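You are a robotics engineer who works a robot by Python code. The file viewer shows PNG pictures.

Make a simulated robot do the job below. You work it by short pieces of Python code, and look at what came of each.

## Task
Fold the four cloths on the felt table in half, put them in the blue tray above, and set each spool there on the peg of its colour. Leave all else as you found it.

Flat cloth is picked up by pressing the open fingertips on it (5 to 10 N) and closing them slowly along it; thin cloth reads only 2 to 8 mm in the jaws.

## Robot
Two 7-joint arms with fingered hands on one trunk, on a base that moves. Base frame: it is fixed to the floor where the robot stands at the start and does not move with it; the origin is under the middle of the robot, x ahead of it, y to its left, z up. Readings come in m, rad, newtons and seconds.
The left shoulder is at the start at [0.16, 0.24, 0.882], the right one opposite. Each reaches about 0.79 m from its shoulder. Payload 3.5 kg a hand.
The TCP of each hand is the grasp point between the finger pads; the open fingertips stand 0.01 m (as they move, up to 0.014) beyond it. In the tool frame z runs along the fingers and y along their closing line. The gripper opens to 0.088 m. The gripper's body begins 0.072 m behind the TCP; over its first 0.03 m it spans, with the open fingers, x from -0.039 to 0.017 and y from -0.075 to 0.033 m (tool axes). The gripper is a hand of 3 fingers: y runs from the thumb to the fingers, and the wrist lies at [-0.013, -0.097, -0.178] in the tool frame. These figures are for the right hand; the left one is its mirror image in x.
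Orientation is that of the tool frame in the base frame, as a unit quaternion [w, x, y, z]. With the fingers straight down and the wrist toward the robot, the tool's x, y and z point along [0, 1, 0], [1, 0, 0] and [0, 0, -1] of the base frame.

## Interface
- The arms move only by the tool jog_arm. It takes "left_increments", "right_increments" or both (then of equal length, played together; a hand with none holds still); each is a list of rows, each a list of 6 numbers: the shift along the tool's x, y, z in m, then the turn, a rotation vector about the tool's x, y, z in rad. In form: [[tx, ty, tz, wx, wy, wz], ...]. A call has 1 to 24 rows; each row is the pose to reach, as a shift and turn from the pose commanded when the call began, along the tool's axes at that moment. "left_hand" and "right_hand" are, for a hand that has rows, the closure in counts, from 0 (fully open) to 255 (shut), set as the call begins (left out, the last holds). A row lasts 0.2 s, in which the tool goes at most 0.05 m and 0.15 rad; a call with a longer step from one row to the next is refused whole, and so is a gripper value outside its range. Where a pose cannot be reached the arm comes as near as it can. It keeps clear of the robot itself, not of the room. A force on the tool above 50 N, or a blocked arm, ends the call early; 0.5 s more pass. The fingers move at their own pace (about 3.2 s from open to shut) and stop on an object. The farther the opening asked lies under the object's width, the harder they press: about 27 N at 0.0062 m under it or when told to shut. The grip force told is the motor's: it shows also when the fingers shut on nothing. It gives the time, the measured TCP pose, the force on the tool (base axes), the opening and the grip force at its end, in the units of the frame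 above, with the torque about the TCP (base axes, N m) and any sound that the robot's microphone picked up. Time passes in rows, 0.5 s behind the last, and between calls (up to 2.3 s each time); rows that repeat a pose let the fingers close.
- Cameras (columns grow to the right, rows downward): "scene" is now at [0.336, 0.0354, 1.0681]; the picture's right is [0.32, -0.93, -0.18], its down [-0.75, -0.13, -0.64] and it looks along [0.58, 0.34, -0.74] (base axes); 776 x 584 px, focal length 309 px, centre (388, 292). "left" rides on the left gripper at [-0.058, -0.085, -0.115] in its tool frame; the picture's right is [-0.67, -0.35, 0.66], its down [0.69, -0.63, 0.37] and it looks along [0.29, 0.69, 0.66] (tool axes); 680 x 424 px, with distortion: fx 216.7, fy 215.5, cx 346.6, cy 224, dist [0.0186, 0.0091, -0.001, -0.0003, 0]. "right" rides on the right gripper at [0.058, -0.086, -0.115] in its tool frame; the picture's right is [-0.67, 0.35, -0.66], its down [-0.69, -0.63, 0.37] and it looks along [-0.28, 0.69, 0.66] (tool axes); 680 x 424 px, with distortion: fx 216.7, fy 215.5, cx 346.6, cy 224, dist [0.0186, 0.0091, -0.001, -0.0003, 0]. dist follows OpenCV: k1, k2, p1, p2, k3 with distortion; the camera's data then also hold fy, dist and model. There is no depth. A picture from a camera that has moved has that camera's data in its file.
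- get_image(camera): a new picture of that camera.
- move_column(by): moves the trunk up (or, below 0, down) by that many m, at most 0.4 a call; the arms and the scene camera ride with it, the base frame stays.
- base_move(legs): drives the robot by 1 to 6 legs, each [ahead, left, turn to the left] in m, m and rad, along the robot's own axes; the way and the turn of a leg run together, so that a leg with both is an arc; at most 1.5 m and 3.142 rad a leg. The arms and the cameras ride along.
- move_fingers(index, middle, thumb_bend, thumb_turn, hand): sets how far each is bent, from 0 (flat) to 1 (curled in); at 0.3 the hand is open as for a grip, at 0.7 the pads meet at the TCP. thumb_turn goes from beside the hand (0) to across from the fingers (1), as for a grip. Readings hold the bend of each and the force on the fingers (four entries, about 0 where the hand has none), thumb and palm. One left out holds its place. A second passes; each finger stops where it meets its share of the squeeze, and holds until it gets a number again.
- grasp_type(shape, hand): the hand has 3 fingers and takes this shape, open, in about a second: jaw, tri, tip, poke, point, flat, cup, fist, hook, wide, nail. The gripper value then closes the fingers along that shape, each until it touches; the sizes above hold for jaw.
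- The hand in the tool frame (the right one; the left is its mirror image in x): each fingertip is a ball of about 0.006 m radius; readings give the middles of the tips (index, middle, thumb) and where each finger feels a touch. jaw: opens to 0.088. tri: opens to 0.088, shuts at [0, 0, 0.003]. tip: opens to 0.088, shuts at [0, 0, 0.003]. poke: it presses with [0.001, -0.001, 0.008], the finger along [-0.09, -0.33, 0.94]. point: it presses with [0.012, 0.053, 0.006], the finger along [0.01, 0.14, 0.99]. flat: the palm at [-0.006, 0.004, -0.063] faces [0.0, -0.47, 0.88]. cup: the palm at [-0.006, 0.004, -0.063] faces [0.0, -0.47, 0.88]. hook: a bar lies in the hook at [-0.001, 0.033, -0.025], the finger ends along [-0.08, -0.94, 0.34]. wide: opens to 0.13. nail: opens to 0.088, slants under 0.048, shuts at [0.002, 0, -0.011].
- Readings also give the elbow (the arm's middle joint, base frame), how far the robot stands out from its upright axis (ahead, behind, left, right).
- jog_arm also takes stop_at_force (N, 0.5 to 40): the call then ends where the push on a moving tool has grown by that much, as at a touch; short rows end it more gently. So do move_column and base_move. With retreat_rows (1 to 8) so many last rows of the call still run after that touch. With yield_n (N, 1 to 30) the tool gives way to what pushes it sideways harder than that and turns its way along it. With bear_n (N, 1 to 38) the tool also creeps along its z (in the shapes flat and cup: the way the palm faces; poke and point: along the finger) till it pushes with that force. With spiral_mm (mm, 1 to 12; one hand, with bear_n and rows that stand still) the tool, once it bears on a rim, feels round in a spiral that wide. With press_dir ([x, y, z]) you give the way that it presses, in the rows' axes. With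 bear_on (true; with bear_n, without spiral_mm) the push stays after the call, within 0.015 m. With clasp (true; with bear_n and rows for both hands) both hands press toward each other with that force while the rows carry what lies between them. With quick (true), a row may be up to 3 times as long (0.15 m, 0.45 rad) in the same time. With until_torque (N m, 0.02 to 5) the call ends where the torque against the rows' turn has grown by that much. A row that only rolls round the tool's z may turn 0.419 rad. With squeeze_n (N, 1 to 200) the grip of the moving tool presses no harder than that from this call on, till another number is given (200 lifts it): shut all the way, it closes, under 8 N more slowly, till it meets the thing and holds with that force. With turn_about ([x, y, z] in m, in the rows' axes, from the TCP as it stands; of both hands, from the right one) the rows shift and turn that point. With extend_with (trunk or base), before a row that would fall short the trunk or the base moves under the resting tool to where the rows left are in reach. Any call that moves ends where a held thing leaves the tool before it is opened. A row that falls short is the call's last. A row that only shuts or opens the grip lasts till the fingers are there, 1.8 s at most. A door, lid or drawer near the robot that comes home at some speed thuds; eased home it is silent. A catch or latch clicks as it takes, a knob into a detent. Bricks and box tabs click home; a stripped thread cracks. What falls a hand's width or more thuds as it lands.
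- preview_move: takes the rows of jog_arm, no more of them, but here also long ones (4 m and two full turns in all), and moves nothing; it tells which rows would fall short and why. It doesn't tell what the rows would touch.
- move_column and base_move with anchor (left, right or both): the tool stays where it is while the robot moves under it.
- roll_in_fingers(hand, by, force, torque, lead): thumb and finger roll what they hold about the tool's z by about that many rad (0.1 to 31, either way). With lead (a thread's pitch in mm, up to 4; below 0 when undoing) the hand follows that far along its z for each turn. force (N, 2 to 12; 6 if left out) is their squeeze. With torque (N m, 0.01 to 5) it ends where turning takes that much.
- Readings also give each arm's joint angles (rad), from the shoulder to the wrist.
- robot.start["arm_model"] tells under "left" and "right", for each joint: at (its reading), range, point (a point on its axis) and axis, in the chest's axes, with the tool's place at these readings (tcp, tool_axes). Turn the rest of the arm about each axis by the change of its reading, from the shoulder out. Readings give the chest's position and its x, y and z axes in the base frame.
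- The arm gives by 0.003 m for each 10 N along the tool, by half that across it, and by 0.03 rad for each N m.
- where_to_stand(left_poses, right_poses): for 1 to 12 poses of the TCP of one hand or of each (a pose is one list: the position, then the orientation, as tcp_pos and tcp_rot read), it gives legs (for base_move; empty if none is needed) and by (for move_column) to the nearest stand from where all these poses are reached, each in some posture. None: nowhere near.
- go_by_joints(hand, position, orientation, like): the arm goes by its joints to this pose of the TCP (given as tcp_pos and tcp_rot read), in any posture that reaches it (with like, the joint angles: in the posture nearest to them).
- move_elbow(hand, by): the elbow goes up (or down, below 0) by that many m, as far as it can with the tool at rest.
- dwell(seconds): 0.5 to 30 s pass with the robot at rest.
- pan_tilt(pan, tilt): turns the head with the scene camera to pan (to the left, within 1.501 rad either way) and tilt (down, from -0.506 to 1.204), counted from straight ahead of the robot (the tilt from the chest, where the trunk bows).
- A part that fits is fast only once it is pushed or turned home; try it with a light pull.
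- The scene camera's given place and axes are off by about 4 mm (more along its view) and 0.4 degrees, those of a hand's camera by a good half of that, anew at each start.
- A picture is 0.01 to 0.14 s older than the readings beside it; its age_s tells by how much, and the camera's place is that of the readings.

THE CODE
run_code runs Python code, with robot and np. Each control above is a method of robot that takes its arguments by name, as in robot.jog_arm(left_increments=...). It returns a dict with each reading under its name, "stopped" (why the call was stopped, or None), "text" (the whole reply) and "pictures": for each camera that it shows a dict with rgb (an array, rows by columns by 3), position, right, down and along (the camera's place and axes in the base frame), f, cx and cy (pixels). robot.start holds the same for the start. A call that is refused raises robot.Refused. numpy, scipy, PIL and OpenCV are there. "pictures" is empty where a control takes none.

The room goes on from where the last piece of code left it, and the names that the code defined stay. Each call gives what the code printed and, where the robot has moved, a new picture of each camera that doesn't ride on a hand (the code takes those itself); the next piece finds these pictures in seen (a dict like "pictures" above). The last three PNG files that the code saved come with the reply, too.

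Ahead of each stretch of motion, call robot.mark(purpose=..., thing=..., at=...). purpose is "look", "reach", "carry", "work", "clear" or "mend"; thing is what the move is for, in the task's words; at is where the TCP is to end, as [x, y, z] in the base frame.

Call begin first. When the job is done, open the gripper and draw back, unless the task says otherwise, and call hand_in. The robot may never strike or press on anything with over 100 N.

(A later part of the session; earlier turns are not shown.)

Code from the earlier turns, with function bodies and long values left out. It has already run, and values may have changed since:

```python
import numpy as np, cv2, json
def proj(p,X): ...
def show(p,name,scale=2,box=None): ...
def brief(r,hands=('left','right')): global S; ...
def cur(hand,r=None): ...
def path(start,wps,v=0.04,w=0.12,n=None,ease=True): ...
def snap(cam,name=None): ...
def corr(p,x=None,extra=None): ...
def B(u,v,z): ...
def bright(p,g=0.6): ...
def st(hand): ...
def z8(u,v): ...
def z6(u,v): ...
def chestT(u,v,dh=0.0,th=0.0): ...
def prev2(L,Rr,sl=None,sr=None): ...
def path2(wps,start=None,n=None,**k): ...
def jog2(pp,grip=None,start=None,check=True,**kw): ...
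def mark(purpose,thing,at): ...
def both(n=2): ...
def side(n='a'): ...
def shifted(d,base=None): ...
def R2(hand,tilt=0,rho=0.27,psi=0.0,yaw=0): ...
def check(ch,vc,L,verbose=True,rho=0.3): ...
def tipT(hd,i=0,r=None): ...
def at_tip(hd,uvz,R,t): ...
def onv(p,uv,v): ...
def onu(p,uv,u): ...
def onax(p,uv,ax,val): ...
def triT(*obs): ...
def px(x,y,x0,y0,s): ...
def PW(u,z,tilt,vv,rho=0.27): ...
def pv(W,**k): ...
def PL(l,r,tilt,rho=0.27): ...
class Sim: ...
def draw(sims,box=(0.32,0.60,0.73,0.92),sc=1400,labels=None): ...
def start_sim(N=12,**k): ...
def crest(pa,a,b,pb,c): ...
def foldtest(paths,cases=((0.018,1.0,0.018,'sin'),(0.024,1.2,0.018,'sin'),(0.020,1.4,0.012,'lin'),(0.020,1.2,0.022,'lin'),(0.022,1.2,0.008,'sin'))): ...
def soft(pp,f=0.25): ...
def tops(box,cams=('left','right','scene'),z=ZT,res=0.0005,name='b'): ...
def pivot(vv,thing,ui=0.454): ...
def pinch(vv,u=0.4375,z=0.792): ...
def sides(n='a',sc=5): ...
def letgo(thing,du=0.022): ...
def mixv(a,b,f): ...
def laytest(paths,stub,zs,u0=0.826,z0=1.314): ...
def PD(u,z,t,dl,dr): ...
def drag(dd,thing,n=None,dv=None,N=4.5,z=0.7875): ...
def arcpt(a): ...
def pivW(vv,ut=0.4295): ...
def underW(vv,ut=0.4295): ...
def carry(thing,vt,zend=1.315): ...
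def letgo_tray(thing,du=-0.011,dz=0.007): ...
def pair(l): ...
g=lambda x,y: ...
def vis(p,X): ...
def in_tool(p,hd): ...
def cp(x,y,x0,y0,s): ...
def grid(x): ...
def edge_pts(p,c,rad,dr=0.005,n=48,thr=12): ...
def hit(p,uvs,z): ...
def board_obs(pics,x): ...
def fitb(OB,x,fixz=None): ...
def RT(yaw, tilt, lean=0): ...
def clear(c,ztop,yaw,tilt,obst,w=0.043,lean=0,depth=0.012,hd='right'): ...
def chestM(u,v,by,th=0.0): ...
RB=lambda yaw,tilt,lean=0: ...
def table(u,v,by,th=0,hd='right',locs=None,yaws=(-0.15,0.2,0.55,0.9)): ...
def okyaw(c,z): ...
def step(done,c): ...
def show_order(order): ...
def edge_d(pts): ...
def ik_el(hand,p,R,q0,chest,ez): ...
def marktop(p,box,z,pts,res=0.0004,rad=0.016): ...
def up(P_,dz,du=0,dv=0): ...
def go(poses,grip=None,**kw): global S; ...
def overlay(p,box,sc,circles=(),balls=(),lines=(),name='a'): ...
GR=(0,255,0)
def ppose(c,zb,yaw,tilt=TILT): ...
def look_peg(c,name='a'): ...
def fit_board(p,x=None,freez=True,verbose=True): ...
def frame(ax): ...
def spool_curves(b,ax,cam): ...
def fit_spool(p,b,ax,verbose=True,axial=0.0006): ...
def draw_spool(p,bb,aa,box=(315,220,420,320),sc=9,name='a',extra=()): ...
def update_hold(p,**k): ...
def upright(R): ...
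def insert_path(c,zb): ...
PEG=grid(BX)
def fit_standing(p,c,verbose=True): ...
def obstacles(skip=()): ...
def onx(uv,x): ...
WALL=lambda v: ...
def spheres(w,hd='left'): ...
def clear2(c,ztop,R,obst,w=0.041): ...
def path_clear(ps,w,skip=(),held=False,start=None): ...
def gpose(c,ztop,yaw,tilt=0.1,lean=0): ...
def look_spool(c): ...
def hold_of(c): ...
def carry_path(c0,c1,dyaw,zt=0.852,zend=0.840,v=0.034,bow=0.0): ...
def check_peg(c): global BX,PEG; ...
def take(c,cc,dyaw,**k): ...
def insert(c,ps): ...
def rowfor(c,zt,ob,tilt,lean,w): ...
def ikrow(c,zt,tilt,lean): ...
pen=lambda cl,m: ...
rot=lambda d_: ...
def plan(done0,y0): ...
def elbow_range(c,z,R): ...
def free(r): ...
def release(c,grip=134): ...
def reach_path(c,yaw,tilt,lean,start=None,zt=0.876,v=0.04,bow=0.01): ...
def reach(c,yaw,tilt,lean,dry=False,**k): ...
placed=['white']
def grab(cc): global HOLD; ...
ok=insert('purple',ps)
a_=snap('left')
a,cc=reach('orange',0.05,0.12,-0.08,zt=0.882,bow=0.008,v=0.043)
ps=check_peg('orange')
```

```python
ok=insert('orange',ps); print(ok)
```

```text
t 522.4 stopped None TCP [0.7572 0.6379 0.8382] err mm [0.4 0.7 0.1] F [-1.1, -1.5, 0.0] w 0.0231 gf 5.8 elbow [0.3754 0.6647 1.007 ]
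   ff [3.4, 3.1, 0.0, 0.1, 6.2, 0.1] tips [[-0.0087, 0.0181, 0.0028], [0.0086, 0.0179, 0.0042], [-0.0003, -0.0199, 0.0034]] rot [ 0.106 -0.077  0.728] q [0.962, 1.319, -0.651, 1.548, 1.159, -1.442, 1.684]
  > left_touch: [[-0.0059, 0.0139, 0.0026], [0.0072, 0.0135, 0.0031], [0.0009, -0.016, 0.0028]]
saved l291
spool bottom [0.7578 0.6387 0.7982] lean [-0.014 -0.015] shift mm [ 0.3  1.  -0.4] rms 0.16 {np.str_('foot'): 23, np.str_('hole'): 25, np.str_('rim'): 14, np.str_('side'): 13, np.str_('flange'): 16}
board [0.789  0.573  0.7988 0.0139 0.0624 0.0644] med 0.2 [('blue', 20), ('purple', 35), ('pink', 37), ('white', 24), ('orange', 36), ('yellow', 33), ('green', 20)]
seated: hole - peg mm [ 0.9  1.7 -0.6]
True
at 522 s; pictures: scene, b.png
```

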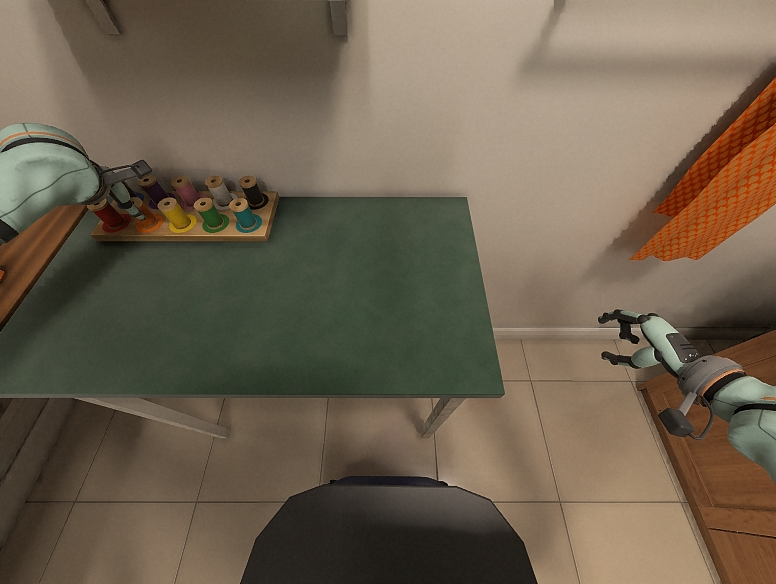

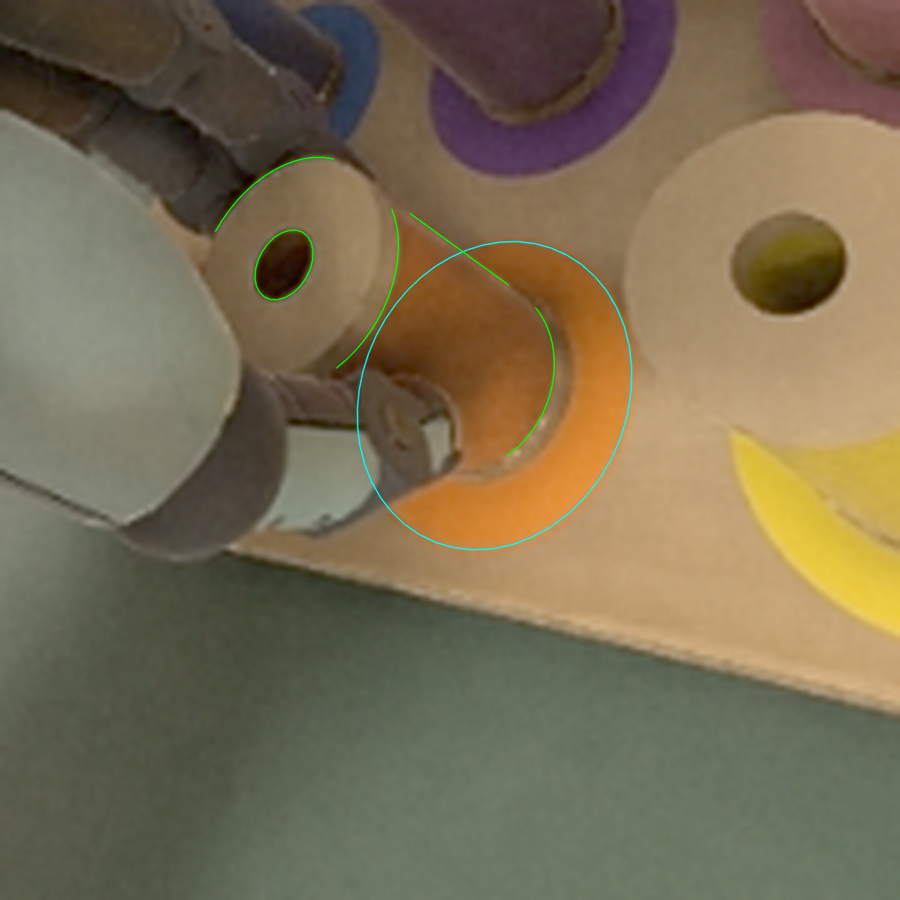

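```python
release('orange')
ps=path(cur('left'),[(B(0.72,0.64,0.895),RB(0.6,0.18,-0.06)),(B(0.60,0.645,0.925),RB(0.25,0.35,0))],n=8)
print(path_clear(ps,0.07))
mark('clear','orange spool',ps[-1][0]); r=go(ps,grip=20); 
a=snap('left'); s=snap('scene'); show(bright(a),'a',2); show(bright(s),'b',7,(75,160,295,255))
```

```text
release {'wall': 68.4, 'fingers': 14.2, 'held': 1000.0, 'shelf': 43}
t 525.0 stopped None TCP [0.754  0.6383 0.8721] err mm [-0.2  0.4 -0.1] F [0.8, 1.2, 0.4] w 0.0412 gf 0.1 elbow [0.3745 0.6678 1.022 ]
   ff [0.0, 0.0, 0.0, 0.0, 0.0, 0.0] tips [[-0.0082, 0.0272, 0.0042], [0.0079, 0.0267, 0.0033], [-0.0003, -0.0289, 0.0031]] rot [ 0.107 -0.079  0.73 ] q [0.998, 1.361, -0.625, 1.576, 1.239, -1.511, 1.679]
{'wall': 65.2, 'fingers': 26.7, 'held': 1000.0, 'shelf': 19}
t 527.1 stopped None TCP [0.5996 0.6439 0.9256] err mm [-0.4 -1.1  0.6] F [0.7, 0.5, -0.2] w 0.078 gf 0.1 elbow [0.2125 0.652  1.223 ]
   ff [0.0, 0.0, 0.0, 0.0, 0.0, 0.0] tips [[-0.0075, 0.0469, 0.0027], [0.0084, 0.0473, 0.0031], [0.0002, -0.0472, 0.0025]] rot [ 0.352 -0.     0.25 ] q [0.749, 2.288, -0.948, 2.239, 0.497, -0.485, 1.998]
saved l292
saved s293
at 527 s; pictures: scene, a.png, b.png
```

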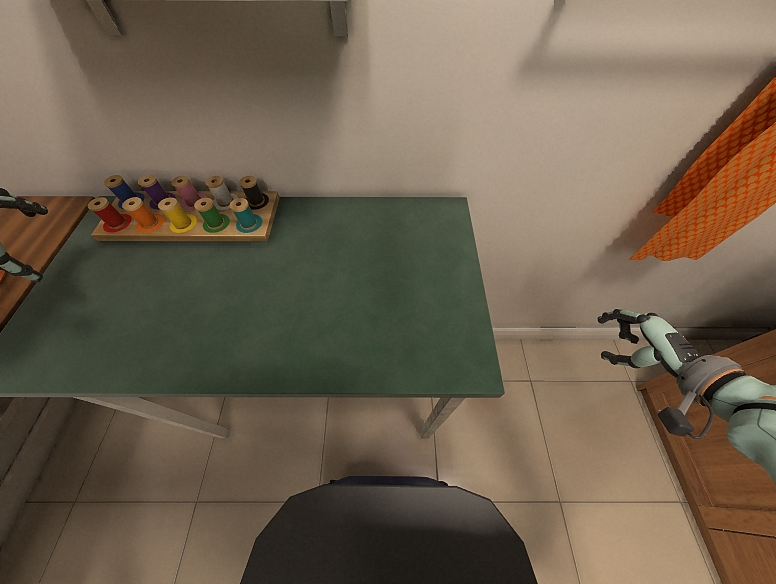

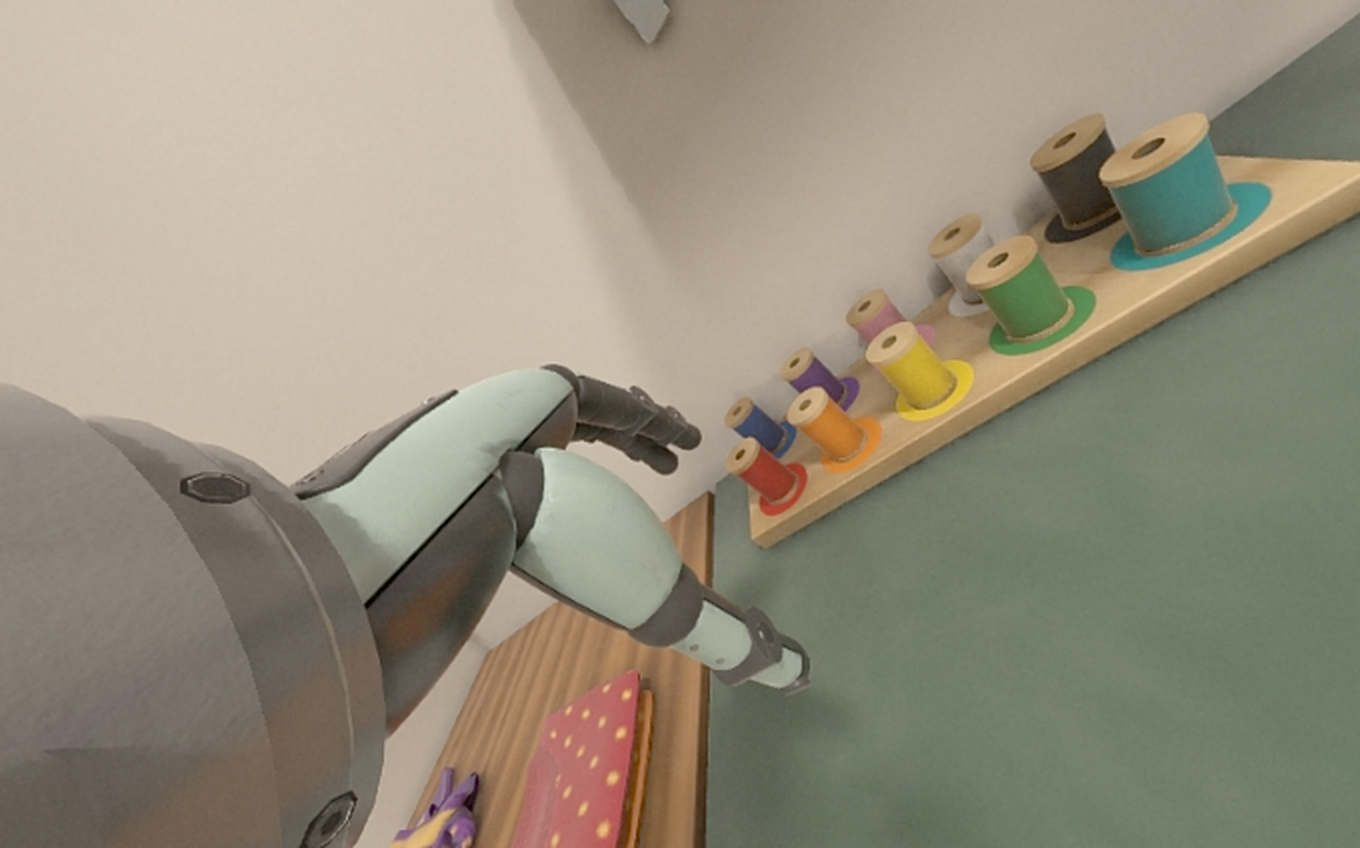

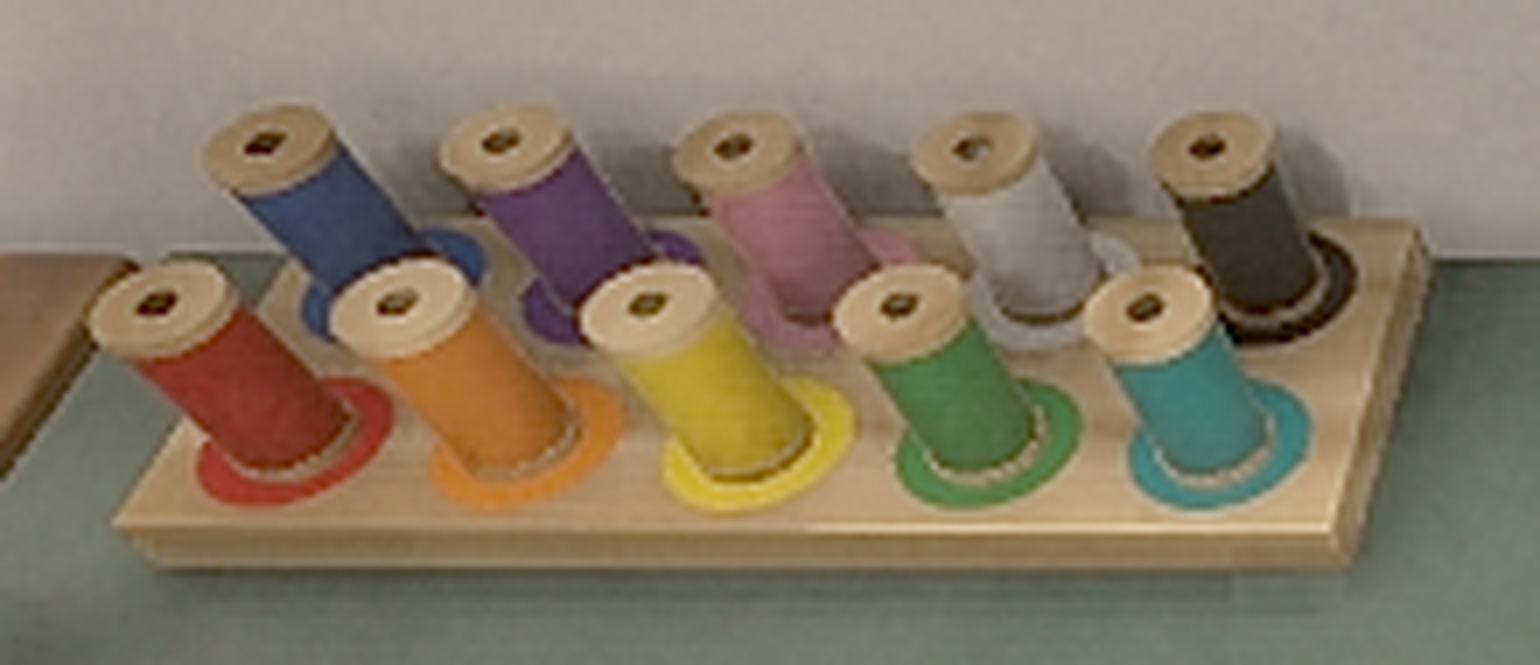

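```python
mark('look','blue tray',cur('left')[0])
r=brief(robot.pan_tilt(pan=0.4,tilt=0.15),())
s=snap('scene'); pc=corr(s)
rim=[B(0.64,0.243,1.209),B(0.64,0.562,1.209),B(0.855,0.562,1.209),B(0.855,0.243,1.209),B(0.64,0.243,1.209)]
uv=proj(pc,np.array(rim)).reshape(-1,2); x0,y0=(uv.min(0)-[30,40]).astype(int); x1,y1=(uv.max(0)+[30,60]).astype(int)
overlay(s,(int(x0),int(y0),int(x1),int(y1)),4,lines=[(rim,GR)]);
print(S['left_force'],S['right_force'],S['left_gripper_width'],S['right_gripper_width'])
```

```text
t 528.5 stopped None base [0.1116, 0.1706, 0.059] chest [0.1661, 0.1747, 1.0557]
saved s294
[0.3, -0.1, -0.1] [1.5, 2.1, -1.3] 0.078 0.043
at 528 s; pictures: scene, a.png
```

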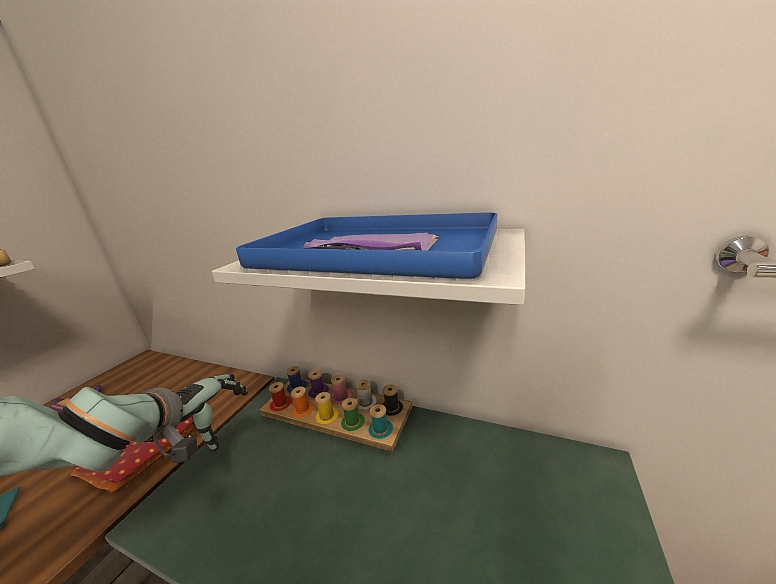

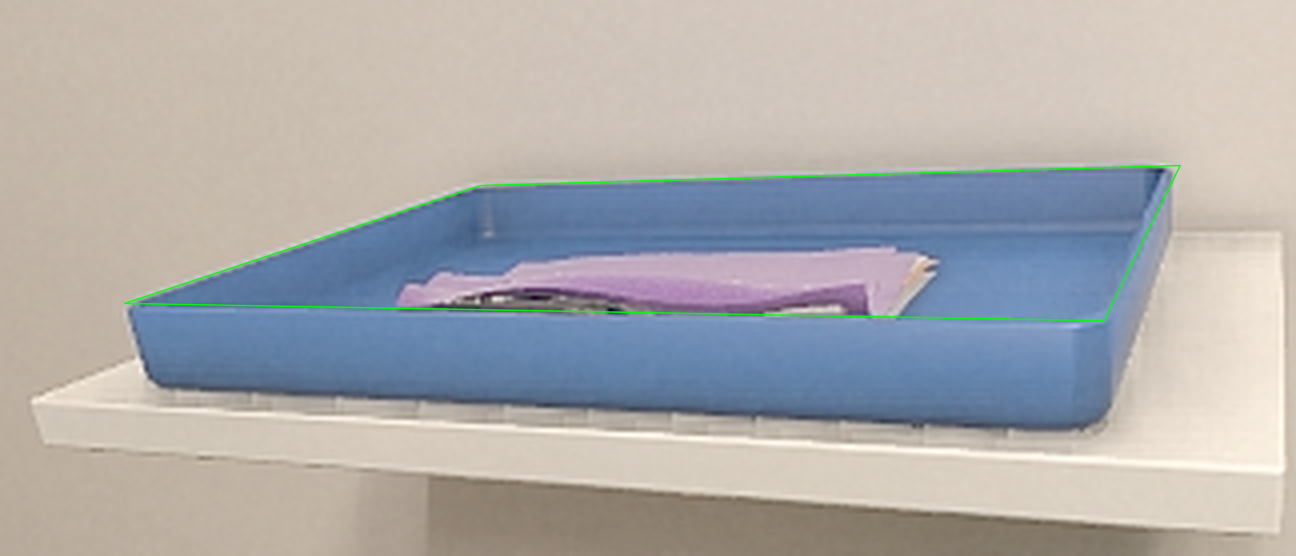

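Request:
hand_in()

```text
Handed in.
```

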